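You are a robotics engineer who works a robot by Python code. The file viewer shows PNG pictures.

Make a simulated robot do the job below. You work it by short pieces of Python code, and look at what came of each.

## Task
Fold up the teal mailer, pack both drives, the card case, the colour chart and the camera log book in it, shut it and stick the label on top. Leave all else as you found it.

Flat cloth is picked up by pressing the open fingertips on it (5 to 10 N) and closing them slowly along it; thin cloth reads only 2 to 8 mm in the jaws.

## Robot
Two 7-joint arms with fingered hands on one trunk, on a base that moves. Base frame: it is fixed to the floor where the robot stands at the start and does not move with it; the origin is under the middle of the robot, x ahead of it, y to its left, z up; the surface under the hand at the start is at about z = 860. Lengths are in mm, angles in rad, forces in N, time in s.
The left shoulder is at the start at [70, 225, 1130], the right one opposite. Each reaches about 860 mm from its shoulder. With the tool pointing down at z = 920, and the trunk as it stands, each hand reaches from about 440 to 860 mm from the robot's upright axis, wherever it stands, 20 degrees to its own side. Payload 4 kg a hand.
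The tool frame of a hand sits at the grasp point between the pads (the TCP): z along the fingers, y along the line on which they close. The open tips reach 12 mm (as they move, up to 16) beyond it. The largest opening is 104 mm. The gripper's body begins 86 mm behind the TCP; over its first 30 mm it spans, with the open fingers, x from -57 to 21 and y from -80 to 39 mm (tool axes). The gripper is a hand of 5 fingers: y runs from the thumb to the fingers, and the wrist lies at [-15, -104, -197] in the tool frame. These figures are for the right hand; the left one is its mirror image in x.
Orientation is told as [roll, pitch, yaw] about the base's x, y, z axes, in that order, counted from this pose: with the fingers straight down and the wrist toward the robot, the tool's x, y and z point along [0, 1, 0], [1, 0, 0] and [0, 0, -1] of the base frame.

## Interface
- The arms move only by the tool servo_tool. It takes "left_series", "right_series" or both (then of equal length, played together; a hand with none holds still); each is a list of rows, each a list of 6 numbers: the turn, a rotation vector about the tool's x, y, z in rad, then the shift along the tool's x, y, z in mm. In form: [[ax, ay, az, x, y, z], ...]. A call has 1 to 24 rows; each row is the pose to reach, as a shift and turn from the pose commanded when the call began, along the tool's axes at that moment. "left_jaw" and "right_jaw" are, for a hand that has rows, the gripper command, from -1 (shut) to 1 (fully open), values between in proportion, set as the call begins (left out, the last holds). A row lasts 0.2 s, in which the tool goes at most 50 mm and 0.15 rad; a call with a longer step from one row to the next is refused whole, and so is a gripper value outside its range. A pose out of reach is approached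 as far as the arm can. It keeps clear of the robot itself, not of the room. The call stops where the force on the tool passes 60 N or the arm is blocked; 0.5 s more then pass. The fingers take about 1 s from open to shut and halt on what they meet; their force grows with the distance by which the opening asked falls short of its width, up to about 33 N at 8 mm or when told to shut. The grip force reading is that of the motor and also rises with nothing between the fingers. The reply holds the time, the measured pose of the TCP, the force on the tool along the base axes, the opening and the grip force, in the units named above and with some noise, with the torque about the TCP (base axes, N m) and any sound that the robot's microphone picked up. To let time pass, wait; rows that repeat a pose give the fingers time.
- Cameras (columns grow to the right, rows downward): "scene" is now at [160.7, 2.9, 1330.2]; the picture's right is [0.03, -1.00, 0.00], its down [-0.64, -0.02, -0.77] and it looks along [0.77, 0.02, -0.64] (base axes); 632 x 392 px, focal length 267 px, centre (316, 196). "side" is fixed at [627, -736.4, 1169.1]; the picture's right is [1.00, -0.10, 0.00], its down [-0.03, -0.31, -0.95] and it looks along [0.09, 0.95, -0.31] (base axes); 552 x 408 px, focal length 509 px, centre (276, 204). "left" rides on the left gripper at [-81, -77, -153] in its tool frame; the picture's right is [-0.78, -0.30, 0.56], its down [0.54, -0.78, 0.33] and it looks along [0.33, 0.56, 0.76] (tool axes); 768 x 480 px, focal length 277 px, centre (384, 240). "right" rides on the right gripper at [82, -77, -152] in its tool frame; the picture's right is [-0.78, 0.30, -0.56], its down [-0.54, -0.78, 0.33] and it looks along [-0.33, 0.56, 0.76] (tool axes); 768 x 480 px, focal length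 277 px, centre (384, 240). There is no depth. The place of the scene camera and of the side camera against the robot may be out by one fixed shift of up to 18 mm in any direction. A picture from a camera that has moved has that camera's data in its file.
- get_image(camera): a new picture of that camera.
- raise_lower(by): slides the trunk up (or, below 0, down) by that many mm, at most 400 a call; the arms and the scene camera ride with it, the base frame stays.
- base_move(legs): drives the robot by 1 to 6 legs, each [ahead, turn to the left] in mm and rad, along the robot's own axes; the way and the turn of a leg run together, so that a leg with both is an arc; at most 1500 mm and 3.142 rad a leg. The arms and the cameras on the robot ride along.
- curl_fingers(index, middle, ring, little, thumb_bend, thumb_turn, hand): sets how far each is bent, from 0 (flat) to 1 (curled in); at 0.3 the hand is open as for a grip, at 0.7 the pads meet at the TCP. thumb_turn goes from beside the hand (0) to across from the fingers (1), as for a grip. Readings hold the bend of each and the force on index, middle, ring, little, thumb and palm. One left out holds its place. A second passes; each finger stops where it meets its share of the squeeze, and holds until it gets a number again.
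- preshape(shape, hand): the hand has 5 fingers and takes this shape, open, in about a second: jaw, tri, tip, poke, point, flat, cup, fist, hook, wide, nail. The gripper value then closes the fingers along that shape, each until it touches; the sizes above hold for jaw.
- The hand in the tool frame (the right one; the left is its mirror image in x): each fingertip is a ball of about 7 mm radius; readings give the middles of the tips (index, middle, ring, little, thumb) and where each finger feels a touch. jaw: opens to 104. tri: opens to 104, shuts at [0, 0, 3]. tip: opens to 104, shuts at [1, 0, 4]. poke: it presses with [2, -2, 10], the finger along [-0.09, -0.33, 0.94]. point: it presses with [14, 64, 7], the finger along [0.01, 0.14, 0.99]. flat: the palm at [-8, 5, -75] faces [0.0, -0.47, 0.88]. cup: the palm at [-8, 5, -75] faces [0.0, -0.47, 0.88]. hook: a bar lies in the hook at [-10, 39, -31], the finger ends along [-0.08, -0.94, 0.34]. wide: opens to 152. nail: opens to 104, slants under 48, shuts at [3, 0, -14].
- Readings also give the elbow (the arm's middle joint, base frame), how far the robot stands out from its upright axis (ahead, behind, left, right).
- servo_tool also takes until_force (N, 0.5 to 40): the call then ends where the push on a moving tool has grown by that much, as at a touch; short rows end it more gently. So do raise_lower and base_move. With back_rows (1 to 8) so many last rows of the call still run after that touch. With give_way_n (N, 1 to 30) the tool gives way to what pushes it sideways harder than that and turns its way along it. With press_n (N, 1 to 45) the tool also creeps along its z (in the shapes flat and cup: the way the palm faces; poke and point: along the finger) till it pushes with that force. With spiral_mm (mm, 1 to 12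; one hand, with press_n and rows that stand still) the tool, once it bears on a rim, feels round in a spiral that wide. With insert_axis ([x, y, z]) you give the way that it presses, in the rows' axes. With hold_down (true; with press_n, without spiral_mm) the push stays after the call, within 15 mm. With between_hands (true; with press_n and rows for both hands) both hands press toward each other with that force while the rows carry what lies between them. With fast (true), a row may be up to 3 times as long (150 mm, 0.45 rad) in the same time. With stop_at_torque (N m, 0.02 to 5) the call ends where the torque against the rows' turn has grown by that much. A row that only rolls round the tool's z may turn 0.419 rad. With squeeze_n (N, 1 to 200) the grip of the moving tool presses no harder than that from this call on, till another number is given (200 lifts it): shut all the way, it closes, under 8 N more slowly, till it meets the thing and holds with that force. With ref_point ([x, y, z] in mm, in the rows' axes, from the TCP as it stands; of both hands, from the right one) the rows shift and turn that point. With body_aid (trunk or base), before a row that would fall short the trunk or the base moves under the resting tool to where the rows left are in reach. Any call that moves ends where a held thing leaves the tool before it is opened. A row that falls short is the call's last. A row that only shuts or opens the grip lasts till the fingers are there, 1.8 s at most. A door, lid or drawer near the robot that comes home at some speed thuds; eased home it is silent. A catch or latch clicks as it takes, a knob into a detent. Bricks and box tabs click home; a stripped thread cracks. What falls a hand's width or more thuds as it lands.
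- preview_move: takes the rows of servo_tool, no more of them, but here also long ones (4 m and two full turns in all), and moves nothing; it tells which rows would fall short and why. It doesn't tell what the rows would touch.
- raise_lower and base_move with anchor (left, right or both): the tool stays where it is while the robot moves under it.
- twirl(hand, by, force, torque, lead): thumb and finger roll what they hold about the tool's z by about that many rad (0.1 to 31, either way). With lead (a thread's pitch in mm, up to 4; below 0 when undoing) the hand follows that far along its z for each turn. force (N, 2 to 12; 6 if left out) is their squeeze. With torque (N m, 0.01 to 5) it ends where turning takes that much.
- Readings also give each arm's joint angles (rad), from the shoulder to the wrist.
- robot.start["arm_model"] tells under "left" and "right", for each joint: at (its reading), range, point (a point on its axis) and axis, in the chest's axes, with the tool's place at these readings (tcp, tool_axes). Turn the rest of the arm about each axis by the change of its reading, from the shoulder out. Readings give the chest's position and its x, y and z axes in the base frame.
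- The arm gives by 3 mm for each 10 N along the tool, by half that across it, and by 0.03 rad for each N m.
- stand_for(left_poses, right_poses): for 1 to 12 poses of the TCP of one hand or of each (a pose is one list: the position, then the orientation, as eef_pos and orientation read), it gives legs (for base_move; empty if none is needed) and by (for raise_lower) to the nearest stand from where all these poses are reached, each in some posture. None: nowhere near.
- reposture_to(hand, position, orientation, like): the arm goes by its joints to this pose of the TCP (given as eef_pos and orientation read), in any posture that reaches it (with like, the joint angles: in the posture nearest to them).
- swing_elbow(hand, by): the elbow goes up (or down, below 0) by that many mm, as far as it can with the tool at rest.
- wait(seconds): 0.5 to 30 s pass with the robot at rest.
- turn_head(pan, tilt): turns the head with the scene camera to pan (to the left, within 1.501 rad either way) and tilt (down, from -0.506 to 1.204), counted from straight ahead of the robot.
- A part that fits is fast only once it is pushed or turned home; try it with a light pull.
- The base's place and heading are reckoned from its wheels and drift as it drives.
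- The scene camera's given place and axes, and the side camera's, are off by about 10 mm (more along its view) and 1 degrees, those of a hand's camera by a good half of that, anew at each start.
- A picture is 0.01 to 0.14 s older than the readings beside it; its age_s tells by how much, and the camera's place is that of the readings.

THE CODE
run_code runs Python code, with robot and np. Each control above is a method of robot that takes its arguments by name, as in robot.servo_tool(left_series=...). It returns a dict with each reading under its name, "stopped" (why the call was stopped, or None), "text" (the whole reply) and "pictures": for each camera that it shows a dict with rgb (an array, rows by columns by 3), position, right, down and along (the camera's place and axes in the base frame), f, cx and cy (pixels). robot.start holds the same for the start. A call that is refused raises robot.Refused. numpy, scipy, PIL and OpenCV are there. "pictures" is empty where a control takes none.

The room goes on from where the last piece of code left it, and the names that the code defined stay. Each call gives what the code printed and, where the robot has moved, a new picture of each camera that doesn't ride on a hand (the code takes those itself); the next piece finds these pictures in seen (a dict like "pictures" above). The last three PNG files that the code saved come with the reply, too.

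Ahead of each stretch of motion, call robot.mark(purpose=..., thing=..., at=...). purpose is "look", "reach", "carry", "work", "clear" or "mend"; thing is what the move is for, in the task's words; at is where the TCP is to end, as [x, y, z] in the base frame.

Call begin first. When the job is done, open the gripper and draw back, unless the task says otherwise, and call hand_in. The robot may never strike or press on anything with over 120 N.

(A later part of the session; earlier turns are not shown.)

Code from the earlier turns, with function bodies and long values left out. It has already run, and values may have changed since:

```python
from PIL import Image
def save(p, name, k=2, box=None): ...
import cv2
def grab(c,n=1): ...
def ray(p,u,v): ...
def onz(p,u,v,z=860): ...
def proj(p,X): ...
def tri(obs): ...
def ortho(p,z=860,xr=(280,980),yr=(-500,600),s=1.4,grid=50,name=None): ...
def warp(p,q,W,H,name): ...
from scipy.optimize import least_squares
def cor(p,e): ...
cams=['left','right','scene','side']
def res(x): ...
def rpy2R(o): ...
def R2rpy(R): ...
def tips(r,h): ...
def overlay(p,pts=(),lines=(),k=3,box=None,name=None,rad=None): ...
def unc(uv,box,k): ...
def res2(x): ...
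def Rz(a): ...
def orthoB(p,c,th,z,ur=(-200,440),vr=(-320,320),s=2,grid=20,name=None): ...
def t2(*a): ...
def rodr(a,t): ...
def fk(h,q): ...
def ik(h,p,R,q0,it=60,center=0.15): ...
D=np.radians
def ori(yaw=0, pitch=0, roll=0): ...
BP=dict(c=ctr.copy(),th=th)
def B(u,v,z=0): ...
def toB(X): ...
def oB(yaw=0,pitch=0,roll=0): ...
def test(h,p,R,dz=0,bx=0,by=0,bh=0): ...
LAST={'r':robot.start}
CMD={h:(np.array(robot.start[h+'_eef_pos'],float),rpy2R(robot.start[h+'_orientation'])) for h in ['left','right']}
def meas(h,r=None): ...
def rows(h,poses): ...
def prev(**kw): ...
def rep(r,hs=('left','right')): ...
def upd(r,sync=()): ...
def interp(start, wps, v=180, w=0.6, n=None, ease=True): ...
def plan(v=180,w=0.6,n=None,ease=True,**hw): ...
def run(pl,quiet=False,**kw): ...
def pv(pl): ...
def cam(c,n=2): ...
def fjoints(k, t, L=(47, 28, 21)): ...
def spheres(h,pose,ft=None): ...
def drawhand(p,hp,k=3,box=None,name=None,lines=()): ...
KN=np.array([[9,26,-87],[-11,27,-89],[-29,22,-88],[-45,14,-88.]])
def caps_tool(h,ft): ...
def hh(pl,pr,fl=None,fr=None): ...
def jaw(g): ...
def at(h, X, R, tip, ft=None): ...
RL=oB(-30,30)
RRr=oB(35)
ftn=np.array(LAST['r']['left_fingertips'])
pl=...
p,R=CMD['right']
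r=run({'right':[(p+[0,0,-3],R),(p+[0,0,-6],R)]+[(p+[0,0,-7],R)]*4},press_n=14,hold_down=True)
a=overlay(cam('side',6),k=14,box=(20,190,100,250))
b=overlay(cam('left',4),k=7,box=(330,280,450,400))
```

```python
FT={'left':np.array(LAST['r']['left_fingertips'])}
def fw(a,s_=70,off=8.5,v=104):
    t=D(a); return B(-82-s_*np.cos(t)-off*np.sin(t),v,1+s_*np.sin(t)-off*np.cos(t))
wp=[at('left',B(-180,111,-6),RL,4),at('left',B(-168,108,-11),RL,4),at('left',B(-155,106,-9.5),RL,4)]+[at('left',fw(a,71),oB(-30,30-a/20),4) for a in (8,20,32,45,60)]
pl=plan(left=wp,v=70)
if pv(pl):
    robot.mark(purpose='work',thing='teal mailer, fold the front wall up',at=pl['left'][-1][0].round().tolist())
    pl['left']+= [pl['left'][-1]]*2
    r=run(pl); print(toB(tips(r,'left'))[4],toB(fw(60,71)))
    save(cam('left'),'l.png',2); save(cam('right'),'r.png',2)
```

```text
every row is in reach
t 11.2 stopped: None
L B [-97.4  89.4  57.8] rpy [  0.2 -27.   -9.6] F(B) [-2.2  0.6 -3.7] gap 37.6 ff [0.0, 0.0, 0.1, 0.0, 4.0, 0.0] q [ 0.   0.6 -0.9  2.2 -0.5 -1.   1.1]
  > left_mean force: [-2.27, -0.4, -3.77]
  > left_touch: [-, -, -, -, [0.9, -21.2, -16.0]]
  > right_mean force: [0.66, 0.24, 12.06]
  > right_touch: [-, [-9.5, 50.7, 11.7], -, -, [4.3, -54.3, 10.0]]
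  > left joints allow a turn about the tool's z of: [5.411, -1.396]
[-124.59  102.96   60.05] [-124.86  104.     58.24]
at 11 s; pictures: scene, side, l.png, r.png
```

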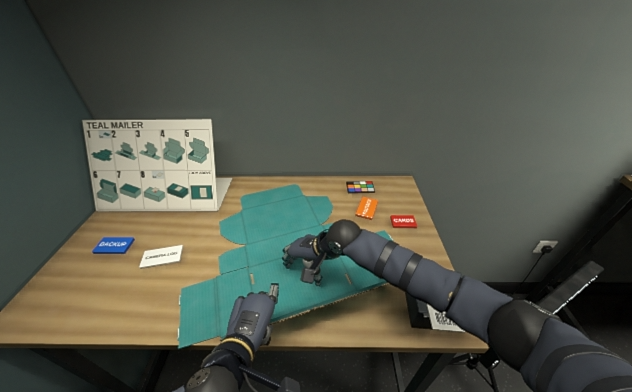

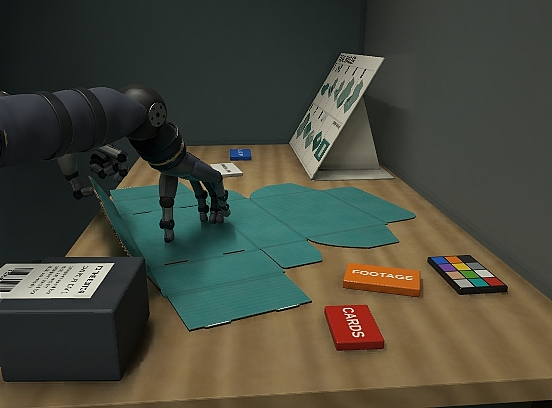

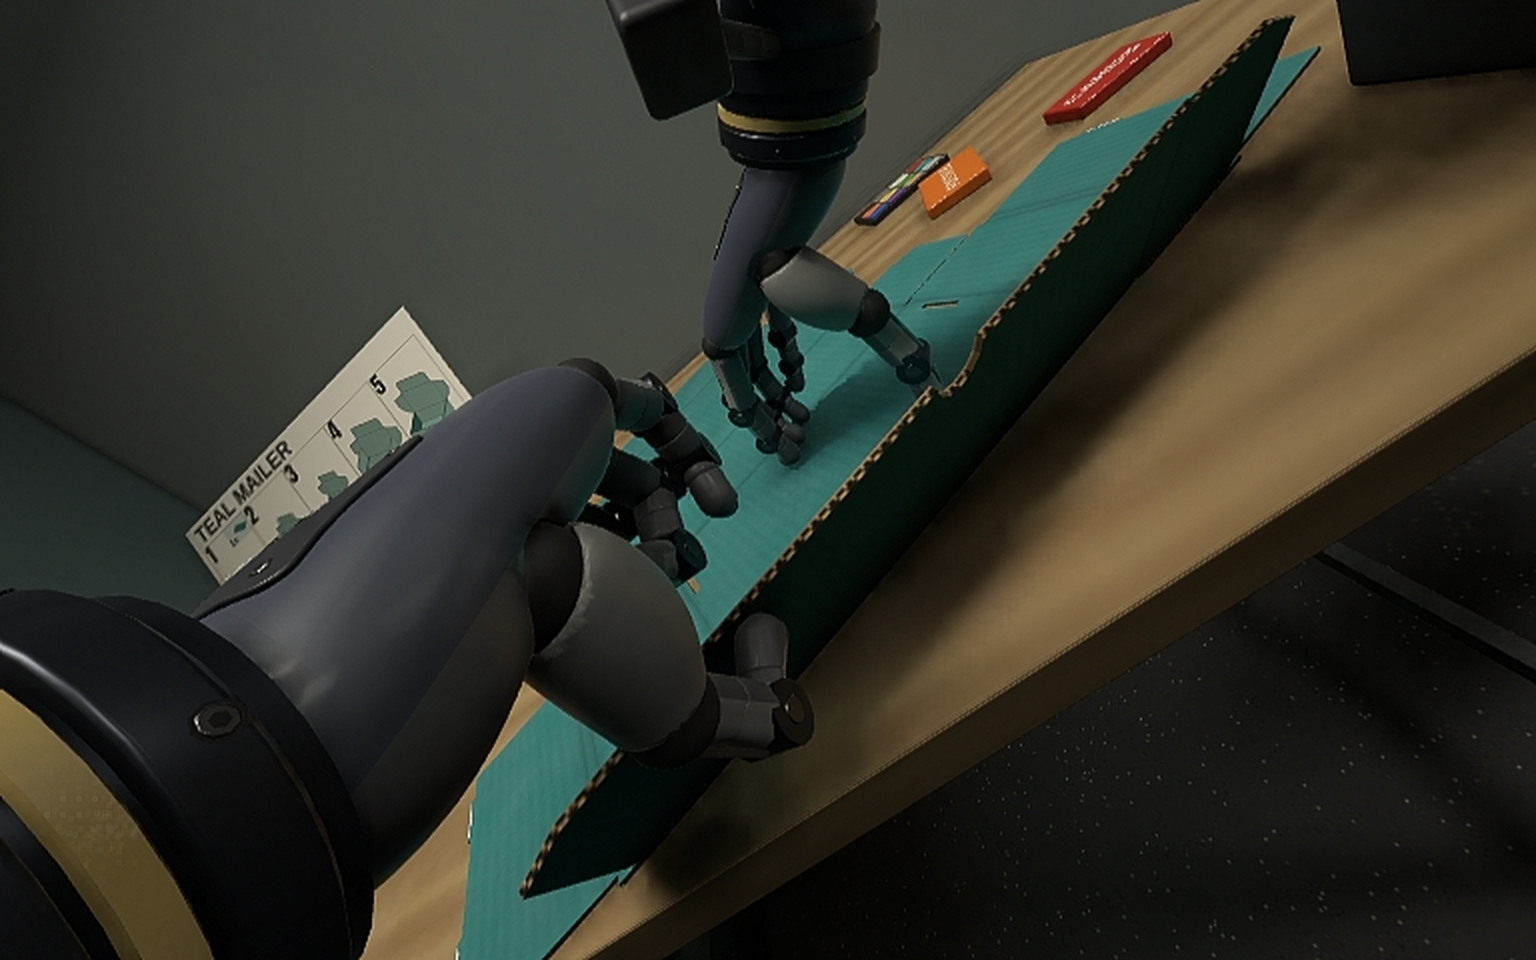

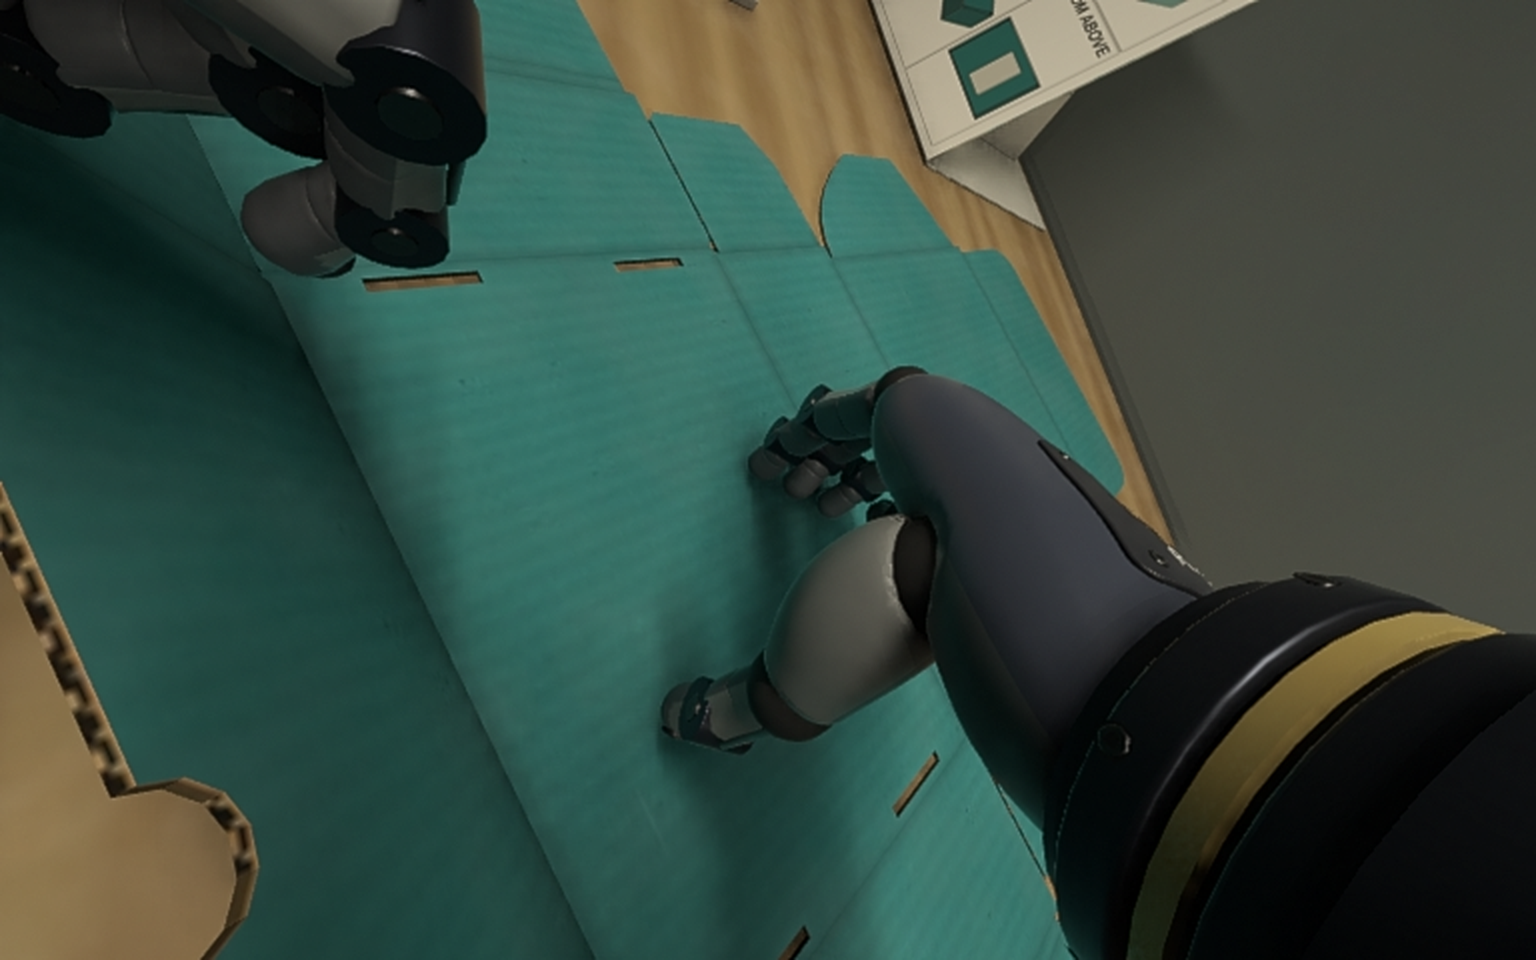

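```python
# mailer model: panel -> (parent, hinge point, hinge axis, outline in flat coordinates)
def mir(L): return [(u,-v) for u,v in L]
PAN={'base':(None,None,None,[(-82,-126.5),(82,-126.5),(82,126.5),(-82,126.5)]),
'F':('base',(-82,0),(0,1),[(-82,-123.5),(-82,123.5),(-163.5,123.5),(-163.5,11),(-154,5),(-154,-5),(-163.5,-11),(-163.5,-123.5)]),
'K':('base',(82,0),(0,-1),[(82,-123.5),(82,123.5),(165,123.5),(165,-123.5)]),
'lid':('K',(165,0),(0,-1),[(165,-115),(165,115),(325,115),(325,-115)]),
'tuck':('lid',(325,0),(0,-1),[(325,-110),(325,110),(385,110),(397,105),(402,93),(402,-93),(397,-105),(385,-110)])}
for sd,sg in (('L',1),('R',-1)):
    m=(lambda L:L) if sg>0 else mir
    PAN['eF'+sd]=('F',(0,123.5*sg),(sg,0),m([(-84.5,123.5),(-84.5,194),(-89,199.5),(-146,199.5),(-158,176),(-161.5,123.5)]))
    PAN['eK'+sd]=('K',(0,123.5*sg),(sg,0),m([(85,123.5),(85,194),(89,199.5),(147.5,199.5),(159,176),(162,123.5)]))
    PAN['S'+sd]=('base',(0,126.5*sg),(sg,0),m([(-82.5,126.5),(-82.5,209.5),(82.5,209.5),(82.5,126.5)]))
    PAN['P'+sd]=('S'+sd,(0,209.5*sg),(sg,0),m([(-79,209.5),(-79,215.5),(79,215.5),(79,209.5)]))
    PAN['I'+sd]=('P'+sd,(0,215.5*sg),(sg,0),m([(-78.5,215.5),(-75.3,296.5),(75.3,296.5),(78.5,215.5)]))
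    PAN['W'+sd]=('lid',(0,115*sg),(sg,0),m([(167.5,115),(171,133),(181,149),(200,167),(235,188.5),(292.5,188.5),(318,115)]))
ANG={k:0. for k in PAN}
def ptf(n,A=None):
    A=A or ANG
    if n=='base': return np.eye(3),np.zeros(3)
    par,pt,ax,_=PAN[n]; Rp,tp=ptf(par,A); Ri=rodr(np.array([*ax,0.]),D(A[n])); pt=np.array([*pt,0.])
    return Rp@Ri, tp+Rp@(pt-Ri@pt)
def PP(n,u,v,w=0,A=None):
    R_,t_=ptf(n,A); x=R_@np.array([u,v,w],float)+t_; return B(x[0],x[1],x[2]+1)
def outl(A=None,ns=None): return [[PP(n,*q,0,A) for q in PAN[n][3]+PAN[n][3][:1]] for n in (ns or PAN)]
def polydist(Q,poly):
    poly=np.array(poly,float); a=poly;b=np.roll(poly,-1,0); ab=b-a
    t=np.clip(((Q[:,None]-a)*ab).sum(2)/(ab*ab).sum(1),0,1); d=np.linalg.norm(Q[:,None]-(a+t[...,None]*ab),axis=2).min(1)
    ins=(((a[:,1]>Q[:,1:2])!=(b[:,1]>Q[:,1:2]))&(Q[:,0:1]<ab[:,0]*(Q[:,1:2]-a[:,1])/(ab[:,1]+1e-12)+a[:,0])).sum(1)%2==1
    return np.where(ins,0,d)
def clear(h,pose,A=None,ft=None,ns=None,top=3,skip=()):
    N,X,Rr=spheres(h,pose,ft); Xb=toB(X)-[0,0,1]; out=[]; keep=np.array([n not in skip for n in N])
    for n in (ns or PAN):
        R_,t_=ptf(n,A); L=(Xb-t_)@R_; d=np.hypot(polydist(L[:,:2],PAN[n][3]),L[:,2])-Rr-1; d[~keep]=999
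        out.append((round(float(d.min())),n,N[d.argmin()]))
    d=X[:,2]-860-Rr; d[(X[:,0]+Rr<385)|~keep]=999; out.append((round(float(d.min())),'table',N[d.argmin()]))
    return sorted(out)[:top]
for a in (100,110,118,125):
    ps=at('left',fw(a,70,9),oB(-30,27-(a-60)/6),4); print(a,clear('right',meas('right'),{**ANG,'F':a},ns=['F'],top=1),clear('left',ps,{**ANG,'F':a},ns=['F','eFL'],skip=['th3']),hh(ps,meas('right')))
wp=[at('left',fw(a,70,9),oB(-30,27-(a-60)/6),4) for a in (75,90,105,118)]
pl=plan(left=wp,v=70); pl['left']+=[pl['left'][-1]]*2
if pv(pl):
    r=run(pl); print(toB(tips(r,'left'))[4])
    Sd=cam('side'); a=overlay(Sd,lines=outl({**ANG,'F':118}),k=4,box=(40,130,340,340))
    robot.mark(purpose='clear',thing='teal mailer, front wall',at=at('left',fw(70,72,9),oB(-35,22),4)[0].round().tolist())
    pl=plan(left=[at('left',fw(95,71,9),oB(-32,20),4),at('left',fw(70,72,9),oB(-35,22),4)],v=70); pl['left']+=[pl['left'][-1]]*2
    r=run(pl)
    Sd=cam('side'); b=overlay(Sd,lines=outl({**ANG,'F':90}),k=4,box=(40,130,340,340)); Image.fromarray(np.vstack([a,b])).save('a.png'); save(cam('left'),'l.png',2)
```

```text
100 [(2, 'table', 'ix3')] [(17, 'F', 'md3'), (19, 'eFL', 'th2'), (64, 'table', 'th2')] (51, 'ix2', 'palm')
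110 [(2, 'table', 'ix3')] [(17, 'F', 'md2'), (19, 'eFL', 'th2'), (64, 'table', 'th2')] (43, 'ix2', 'palm')
118 [(-2, 'F', 'th1')] [(18, 'F', 'th2'), (19, 'eFL', 'th2'), (61, 'table', 'th2')] (38, 'ix2', 'palm')
125 [(-10, 'F', 'th2')] [(17, 'F', 'th2'), (18, 'eFL', 'th2'), (58, 'table', 'th2')] (35, 'ix1', 'palm')
every row is in reach
t 13.3 stopped: None
L B [-31.7  91.3  62. ] rpy [ -0.3 -17.7  -9.2] F(B) [-3.6 -0.5  3.2] gap 37.5 ff [0.0, 0.0, 0.1, 0.0, 3.4, 0.1] q [ 0.3  0.7 -0.8  2.1 -0.1 -1.1  0.9]
  > left_mean force: [-2.68, -1.69, 1.98]
  > left_touch: [-, -, -, -, [0.7, -20.9, -6.4]]
  > right_mean force: [3.18, 2.45, 13.05]
  > right_touch: [-, [-7.6, 46.7, 12.7], -, -, [2.4, -42.9, 12.2]]
  > left joints allow a turn about the tool's z of: [4.887, -1.571]
[-58.73 104.77  67.29]
t 15.0 stopped: None
L B [-88.   86.7  60.9] rpy [ -0.3 -22.1 -14.6] F(B) [-0.6  0.9  0.3] gap 38.3 ff [0.0, 0.0, 0.0, 0.0, 0.0, 0.0] q [ 0.1  0.7 -0.9  2.2 -0.3 -1.   1. ]
  > left_mean force: [-0.28, 0.01, -0.09]
  > right_mean force: [3.33, 4.14, 13.53]
  > right_touch: [-, [-6.7, 48.1, 12.2], -, -, [1.7, -44.0, 12.0]]
  > left joints allow a turn about the tool's z of: [5.236, -1.571]
at 15 s; pictures: scene, side, a.png, l.png
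```

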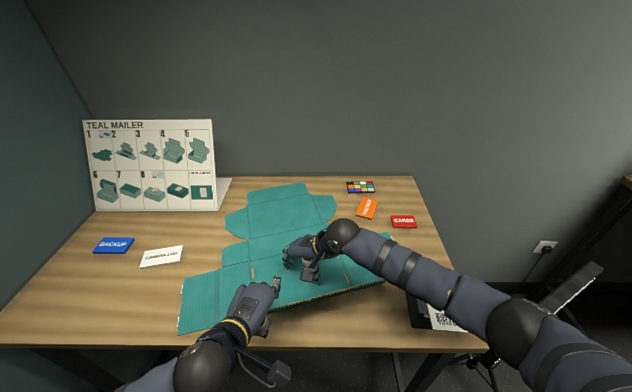

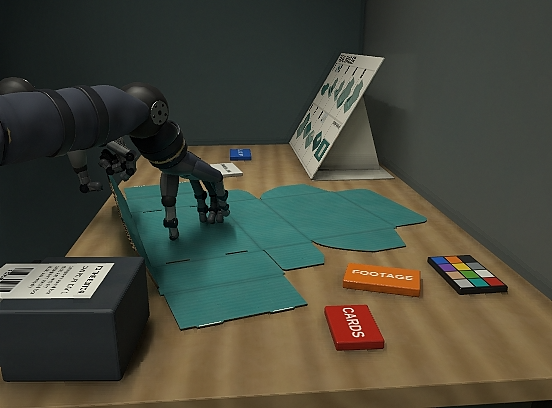

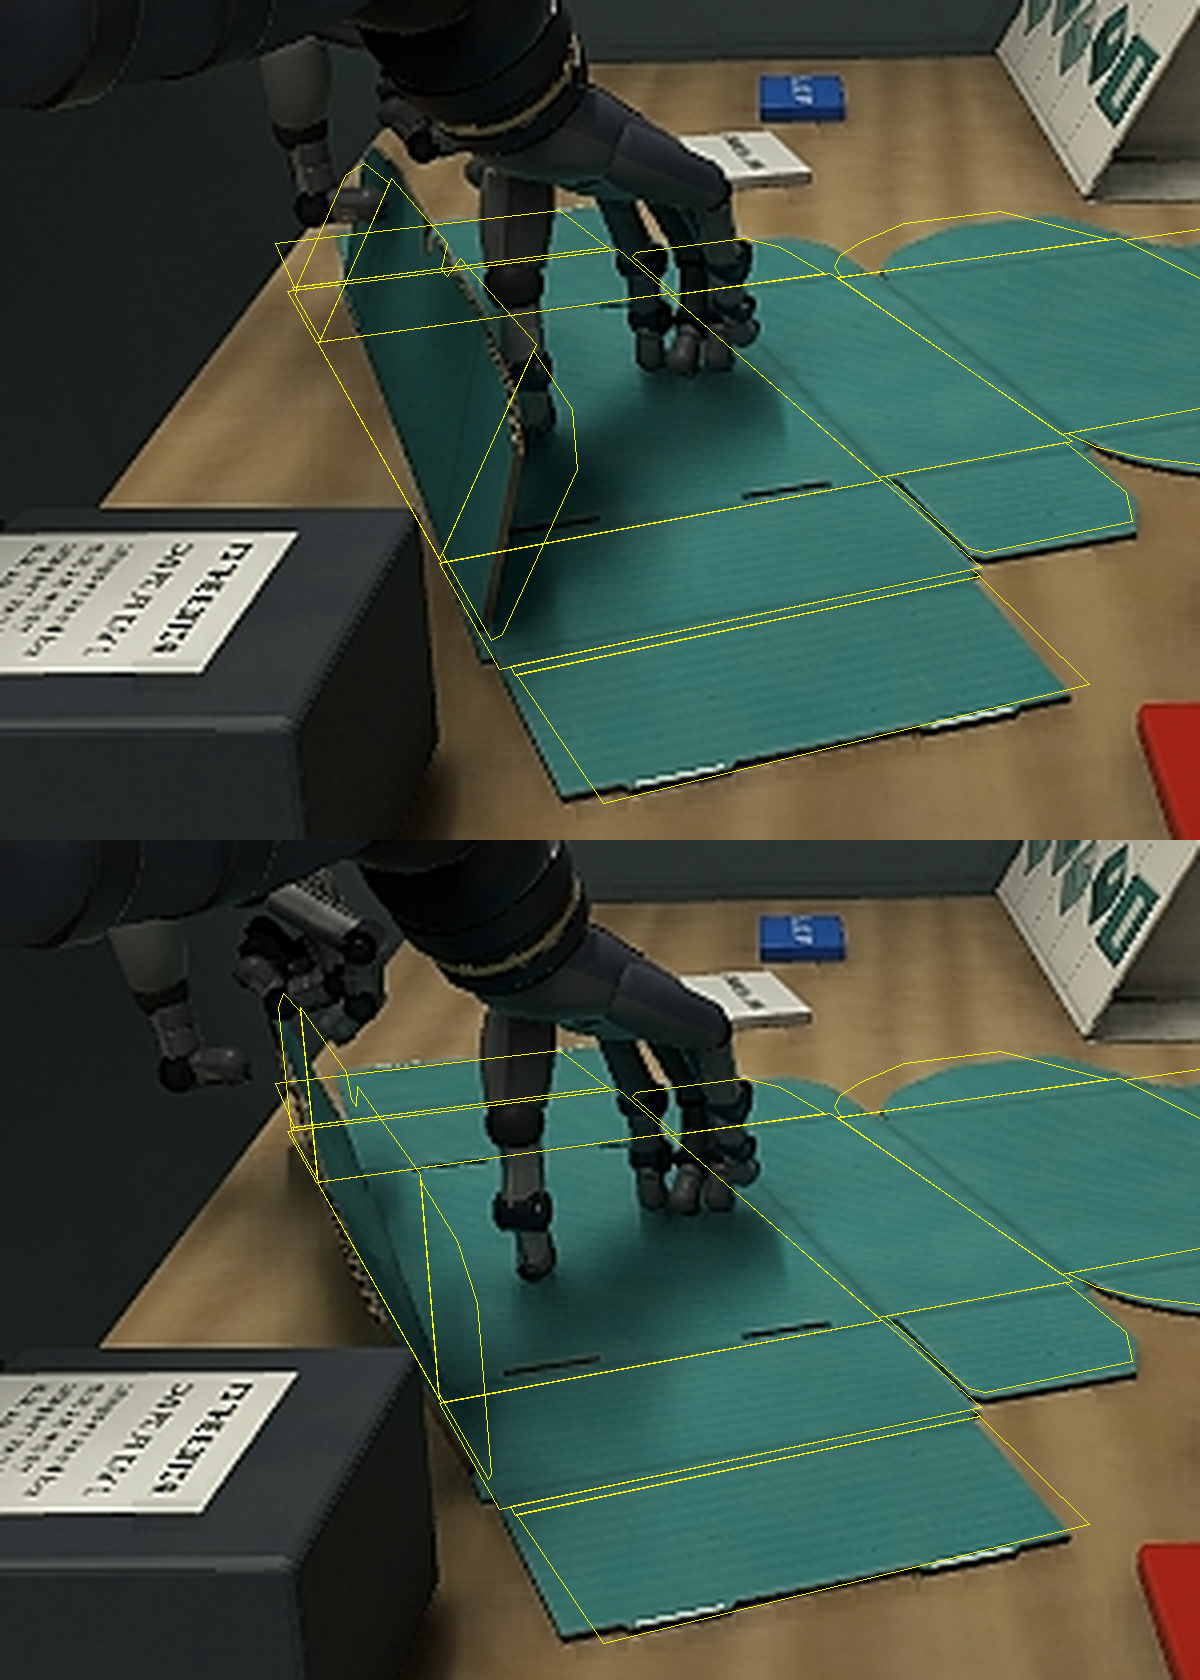

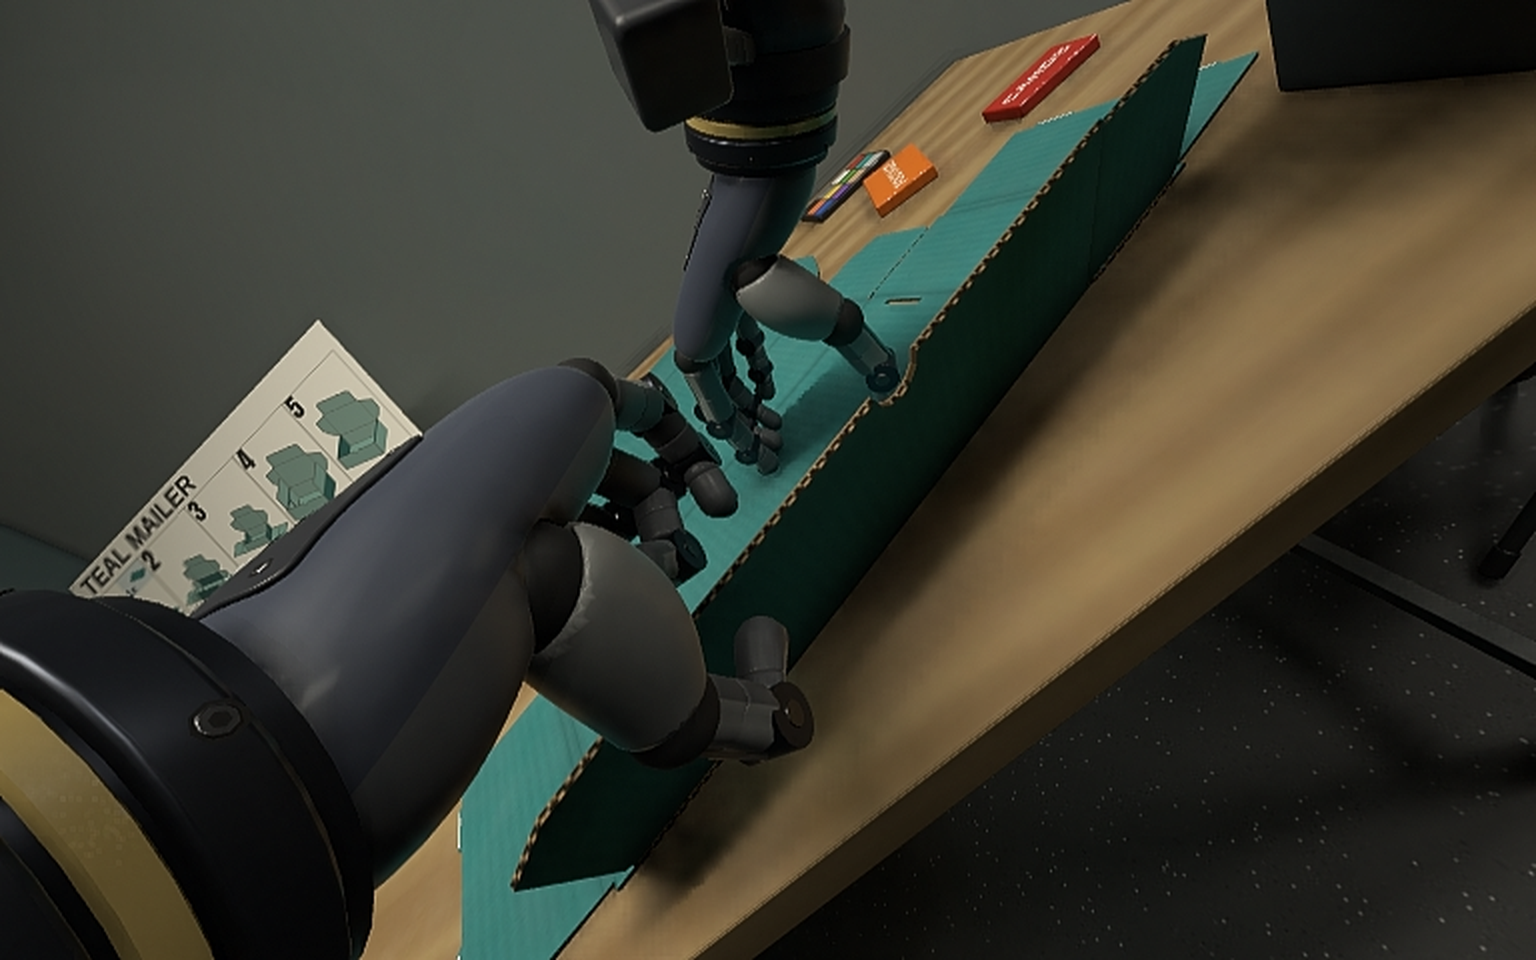

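```python
def tealness(rgb):
    f=rgb.astype(np.float32); return (f[...,1]-f[...,0])/(f[...,1]+f[...,0]+12)
def setx(x,free):
    BP['c']=np.array(x[:2]);BP['th']=D(x[2])
    for n,a in zip(free,x[3:]): ANG[n]=float(a)
def getx(free): return np.r_[BP['c'],np.degrees(BP['th']),[ANG[n] for n in free]]
def sil(p,k=3):
    M=np.zeros((p['rgb'].shape[0]*k,p['rgb'].shape[1]*k),np.uint8)
    for L in outl():
        L=np.array(L); d=(L-p['position'])@p['along']
        if d.min()<15:
            Q=[]
            for a,b,da,db in zip(L[:-1],L[1:],d[:-1],d[1:]):
                if da>=15: Q.append(a)
                if (da>=15)!=(db>=15): Q.append(a+(b-a)*(15-da)/(db-da))
            if len(Q)<3: continue
            L=np.array(Q)
        cv2.fillPoly(M,[np.round(((proj(p,L)+.5)*k-.5)*16).astype(np.int32)],255,shift=4)
    return M
EDG=[(n,(np.array(a)+(np.array(b)-a)*f),np.subtract(b,a)/np.linalg.norm(np.subtract(b,a))) for n in PAN for a,b in zip(PAN[n][3],PAN[n][3][1:]+PAN[n][3][:1]) for f in (np.arange(int(np.linalg.norm(np.subtract(b,a))/8))+.5)/max(1,int(np.linalg.norm(np.subtract(b,a))/8))]
EN=np.array([e[0] for e in EDG]);EP=np.array([[*e[1],0] for e in EDG]);ET=np.array([[*e[2],0] for e in EDG])
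def edgepts():
    X=np.zeros_like(EP);T=np.zeros_like(EP); A=Rz(BP['th'])
    for n in PAN:
        R_,t_=ptf(n); m=EN==n; X[m]=(EP[m]@R_.T+t_+[0,0,1])@A.T+[*BP['c'],860]; T[m]=ET[m]@R_.T@A.T
    return X,T
from scipy.ndimage import map_coordinates as mc
def fit(ps,free=(),picks=(),rng=(14,8,4,2.5),verbose=True,posew=0.02):
    free=list(free); Ts=[cv2.GaussianBlur(tealness(p['rgb']),(0,0),.6) for p in ps]; x0=getx(free)
    for rg in rng:
        X,T=edgepts(); M=[]
        for p,Tn in zip(ps,Ts):
            ok=(X-p['position'])@p['along']>40; uv=proj(p,X); t=proj(p,X+T)-uv; nn=np.stack([-t[:,1],t[:,0]],1); nn/=np.linalg.norm(nn,axis=1)[:,None]+1e-9
            H,W=Tn.shape; ok&=(uv[:,0]>3)&(uv[:,0]<W-4)&(uv[:,1]>3)&(uv[:,1]<H-4)
            Sm=sil(p); g=lambda q:mc(Sm,[(q[:,1]+.5)*3-.5,(q[:,0]+.5)*3-.5],order=0)>0
            a=g(uv+1.5*nn)|g(uv+3*nn);b=g(uv-1.5*nn)|g(uv-3*nn); ok&=a!=b; nn[a]*=-1
            ss=np.arange(-rg-1.5,rg+1.51,.25)
            for i in np.where(ok)[0]:
                q=uv[i]+ss[:,None]*nn[i]; pr=mc(Tn,[q[:,1],q[:,0]],order=1,mode='nearest')
                sc=pr[:-12]-pr[12:]; sc[(pr[:-12]<.17)|(pr[12:]>-.03)]=0; j=np.argmax(sc-.002*np.abs(ss[6:-6]))
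                if sc[j]>.25:
                    w_=pr[j:j+13]; lvl=(w_[0]+w_[-1])/2; jj=np.argmax(w_<lvl); fr=(w_[jj-1]-lvl)/(w_[jj-1]-w_[jj]+1e-9)
                    M.append((p,i,uv[i]+(ss[j+jj-1]+.25*fr)*nn[i],nn[i]))
        G=[(p,np.array([m[1] for m in M if m[0] is p],int),np.array([m[2] for m in M if m[0] is p]),np.array([m[3] for m in M if m[0] is p])) for p in ps]
        def f(x):
            setx(x,free); X,_=edgepts()
            return np.concatenate([((proj(p,X[i])-q)*nn).sum(1) for p,i,q,nn in G if len(i)]+[3*(proj(p,PP(n,*uv))-px) for p,n,uv,px in picks]+[(x-x0)*np.r_[[posew]*3,[.02]*len(free)]])
        s_=least_squares(f,getx(free),loss='soft_l1',f_scale=.7); setx(s_.x,free)
    if verbose: print('fit',s_.x[:3].round(1),{n:round(ANG[n],1) for n in free},'n',[len(g[1]) for g in G],'med',np.median(np.abs(s_.fun)).round(2),'picks',(s_.fun[len(M):len(M)+2*len(picks)]/3).round(1))
def px(uv,k,box=(0,0)): return (np.array(uv)+.5)/k-.5+np.array(box[:2])
V={c:cam(c,3) for c in cams}
BP['th']=D(15.5);BP['c']=np.array([556,50.]);ANG['F']=72
fit([V['scene'],V['side'],V['left']],['F'],picks=[(V['left'],'eFL',(-146,199.5),px((513,887),2)),(V['left'],'eFR',(-146,-199.5),px((1205,36),2)),(V['left'],'F',(-163.5,11),px((873,400),2))])
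overlay(V['left'],lines=outl(),k=2,name='a.png');overlay(V['right'],lines=outl(),k=2,name='b.png');overlay(V['scene'],lines=outl(),k=4,box=(150,160,450,360),name='c.png')
```

```text
fit [561.4  60.   16. ] {'F': 67.5} n [143, 217, 136] med 0.55 picks [ 1.9 -0.3 -1.2  0.2  1.3 -0.6]
at 15 s; pictures: a.png, b.png, c.png
```

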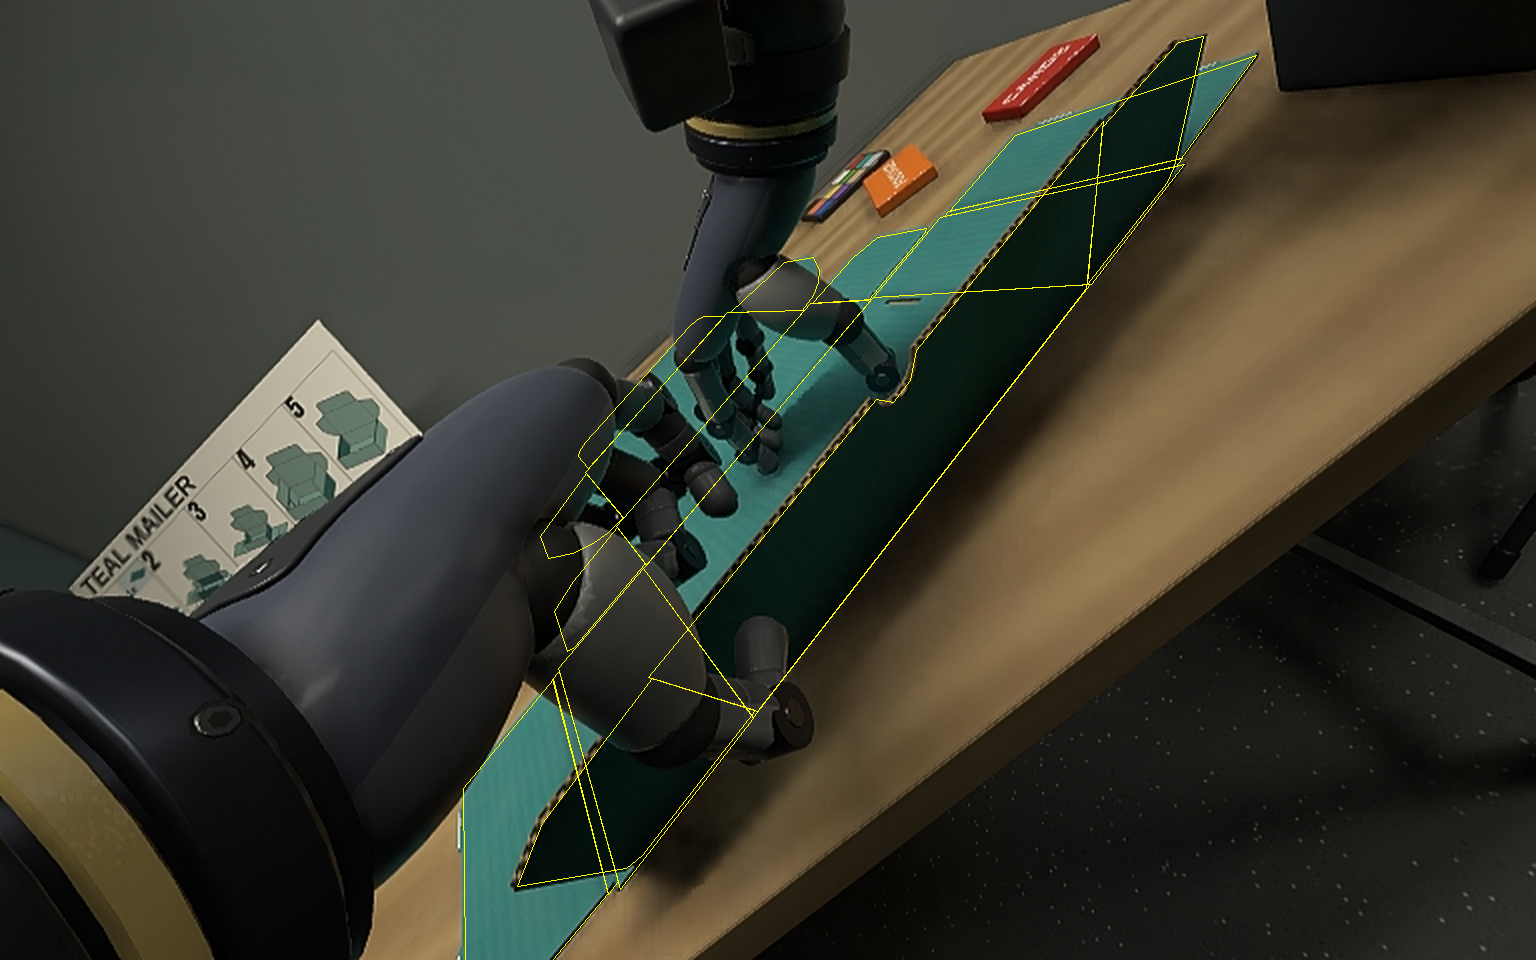

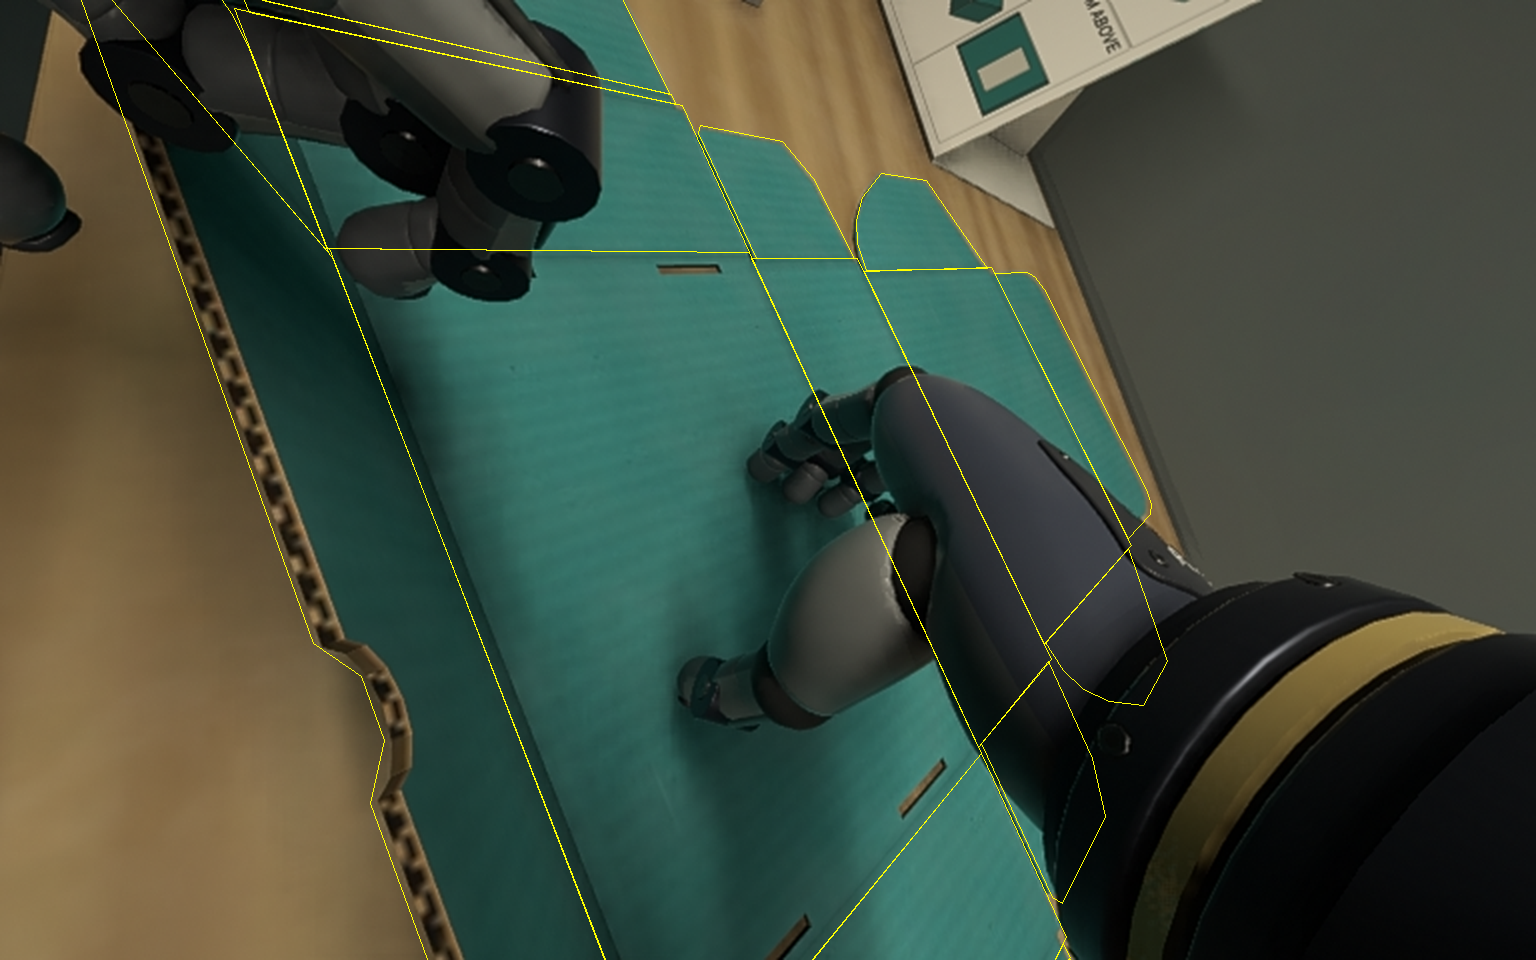

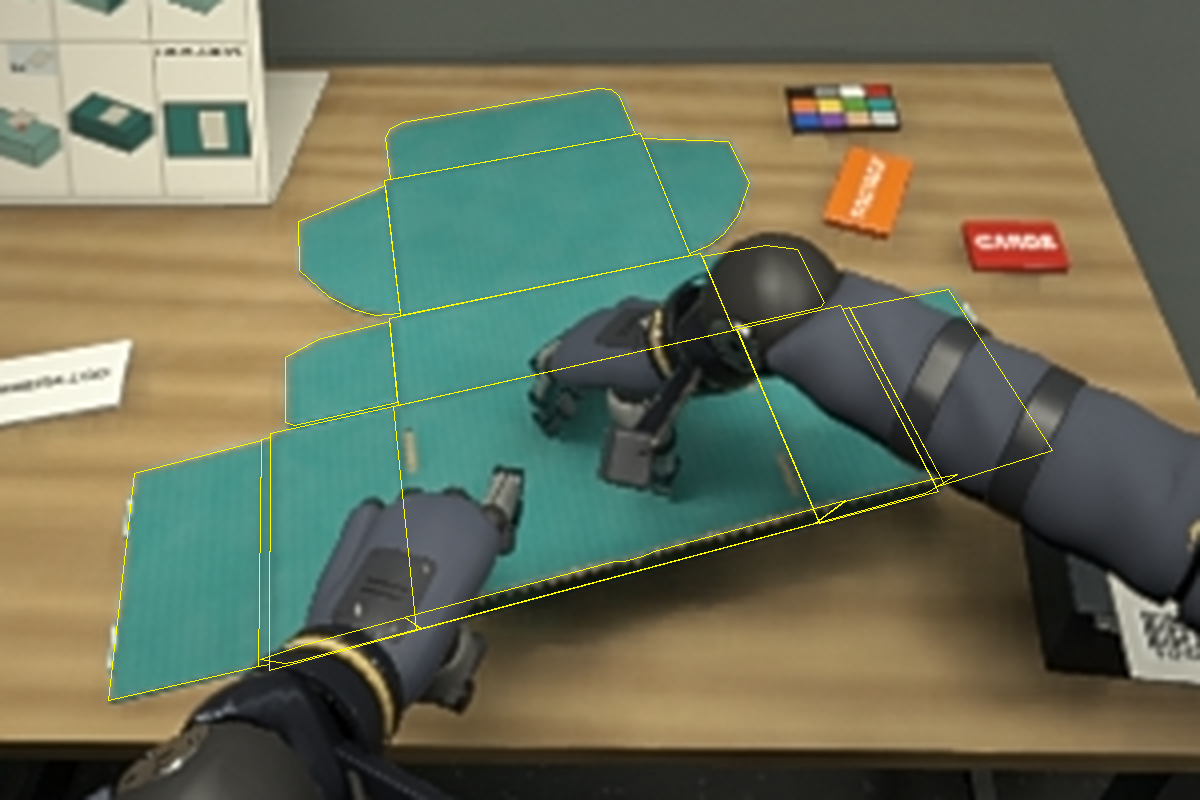

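```python
ANG['F']=69
print(toB(meas('right')[0]),toB(meas('left')[0]),toB(tips(LAST['r'],'right')))
ftr=np.array([[6.2,46.9,4.8],[-11.1,47.3,4.4],[-27.2,48.1,0.2],[-41.4,44.9,-13.1],[-0.2,-47.8,2.8]])
RH=(B(20,-22,15.5),oB(42,1.0,0))
for a in (90,110,125):
    ps=at('left',fw(a,68,10,72),oB(-35,27-(a-60)/6),4); print(a,clear('right',RH,{**ANG,'F':a},ft=ftr,ns=['F'],top=2),clear('left',ps,{**ANG,'F':a},ns=['F','eFL'],skip=['th3'],top=2),hh(ps,RH,None,ftr))
CMD['right']=meas('right')
p,R=CMD['right']
pl=plan(right=[(p+[0,0,9],R),((p+RH[0])/2+[0,0,10],RH[1]),(RH[0]+[0,0,1.5],RH[1])],left=[at('left',fw(69,68,14,72),oB(-35,25),4)],v=60)
print(len(pl['left']),[clear('left',q,ns=['F','eFL'],top=1) for q in pl['left']])
if pv(pl):
    robot.mark(purpose='mend',thing='teal mailer, hold the base further back',at=RH[0].round().tolist())
    r=run(pl)
    robot.mark(purpose='work',thing='teal mailer, hold the base down',at=RH[0].round().tolist())
    p,R=CMD['right']; r=run({'right':[(p+[0,0,-3],R)]+[(p+[0,0,-6],R)]*4},press_n=22,hold_down=True)
    V={c:cam(c,2) for c in cams}; fit([V['scene'],V['side'],V['left']],['F'])
```

```text
[-5.91 -9.25 14.6 ] [-106.99   77.51   60.9 ] [[ 25.97  24.39   9.78]
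 [ 36.36  11.32  10.23]
 [ 48.51   0.35  14.48]
 [ 56.12 -13.28  28.73]
 [-36.09 -35.05  11.2 ]]
90 [(4, 'table', 'ix3'), (51, 'F', 'th1')] [(16, 'F', 'md3'), (35, 'eFL', 'lt2')] (41, 'palm', 'cam')
110 [(4, 'table', 'ix3'), (23, 'F', 'th1')] [(16, 'F', 'md2'), (37, 'eFL', 'lt2')] (33, 'ix2', 'palm')
125 [(4, 'table', 'ix3'), (5, 'F', 'th2')] [(17, 'F', 'md2'), (37, 'eFL', 'th2')] (18, 'ix2', 'palm')
4 [[(10, 'F', 'md2')], [(11, 'F', 'md2')], [(8, 'F', 'th3')], [(5, 'F', 'th3')]]
every row is in reach
t 17.0 stopped: None
R B [ 17.2 -22.2  14.4] rpy [ 0.5 -1.  57.6] F(B) [-3.2  1.8 10.3] gap 79.2 ff [0.1, 3.3, 0.1, 0.0, 6.3, 0.0] q [ 0.9  0.2 -1.1  1.2  1.  -0.9 -0.2]
L B [-94.1  54.8  58.9] rpy [  0.  -24.9 -18.8] F(B) [-0.2  0.4 -0.4] gap 38.3 ff [0.0, 0.1, 0.0, 0.0, 0.0, 0.0] q [ 0.2  0.7 -0.9  2.1 -0.3 -0.9  0.9]
  > right_touch: [-, [-10.3, 48.1, 12.1], -, -, [3.4, -55.4, 10.1]]
  > left joints allow a turn about the tool's z of: [1.396, -1.396]
  > right joints allow a turn about the tool's z of: [1.745, -0.873]
t 18.5 stopped: None
R B [ 18.8 -21.4  13.5] rpy [-0.1 -1.1 57.8] F(B) [-4.9 -1.3 23.8] gap 80.5 ff [0.1, 7.1, 0.0, 0.0, 16.4, 0.1] q [ 0.9  0.2 -1.1  1.2  1.  -0.9 -0.2]
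  > left_mean force: [-0.12, 0.17, 0.04]
  > right_mean force: [-4.3, -1.64, 23.77]
  > right_touch: [-, [-9.6, 47.3, 11.8], -, -, [2.4, -56.5, 9.4]]
  > right joints allow a turn about the tool's z of: [1.745, -0.873]
fit [561.3  58.8  16.2] {'F': 67.6} n [141, 221, 101] med 0.46 picks []
at 19 s; pictures: scene, side
```

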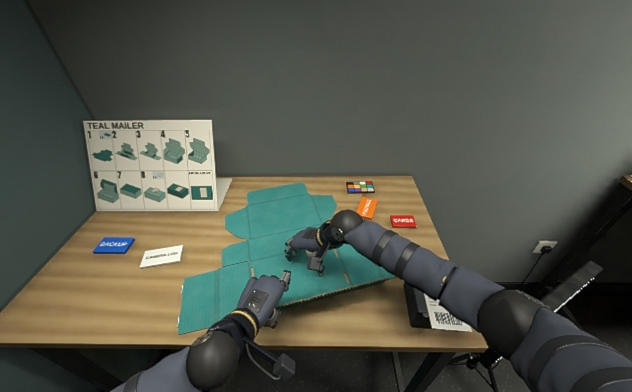

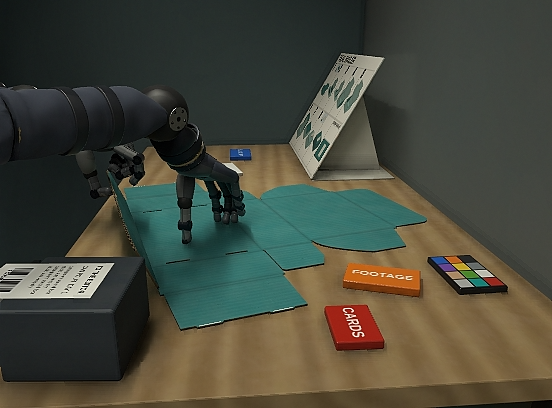

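```python
def fwp(a): return at('left',fw(a,68,10,72),oB(-35,25-(a-70)/6),4)
robot.mark(purpose='work',thing='teal mailer, crease the front wall',at=fwp(123)[0].round().tolist())
pl=plan(left=[fwp(a) for a in (80,92,104)],v=40)
r=run(pl,until_force=7)
V={c:cam(c,2) for c in cams}; ANG['F']=103; fit([V['scene'],V['side'],V['left']],['F']); print(toB(tips(r,'left'))[4])
overlay(V['left'],lines=outl(),k=2,name='a.png');overlay(V['right'],lines=outl(),k=2,name='b.png')
```

```text
t 20.9 stopped: None
L B [-52.6  54.7  67.8] rpy [ -0.1 -19.5 -18.7] F(B) [-2.7 -0.5 -1.7] gap 38.1 ff [0.1, 0.1, 0.1, 0.0, 2.9, 0.1] q [ 0.3  0.7 -0.9  2.1  0.  -1.   0.9]
  > left_touch: [-, -, -, -, [2.1, -22.3, -7.1]]
  > right_touch: [-, [-9.6, 50.2, 12.0], -, -, [3.9, -54.5, 9.9]]
  > left joints allow a turn about the tool's z of: [4.887, -1.571]
fit [561.4  58.6  16.2] {'F': 100.9} n [199, 296, 139] med 0.55 picks []
[-78.53  70.91  72.15]
at 21 s; pictures: scene, side, a.png, b.png
```

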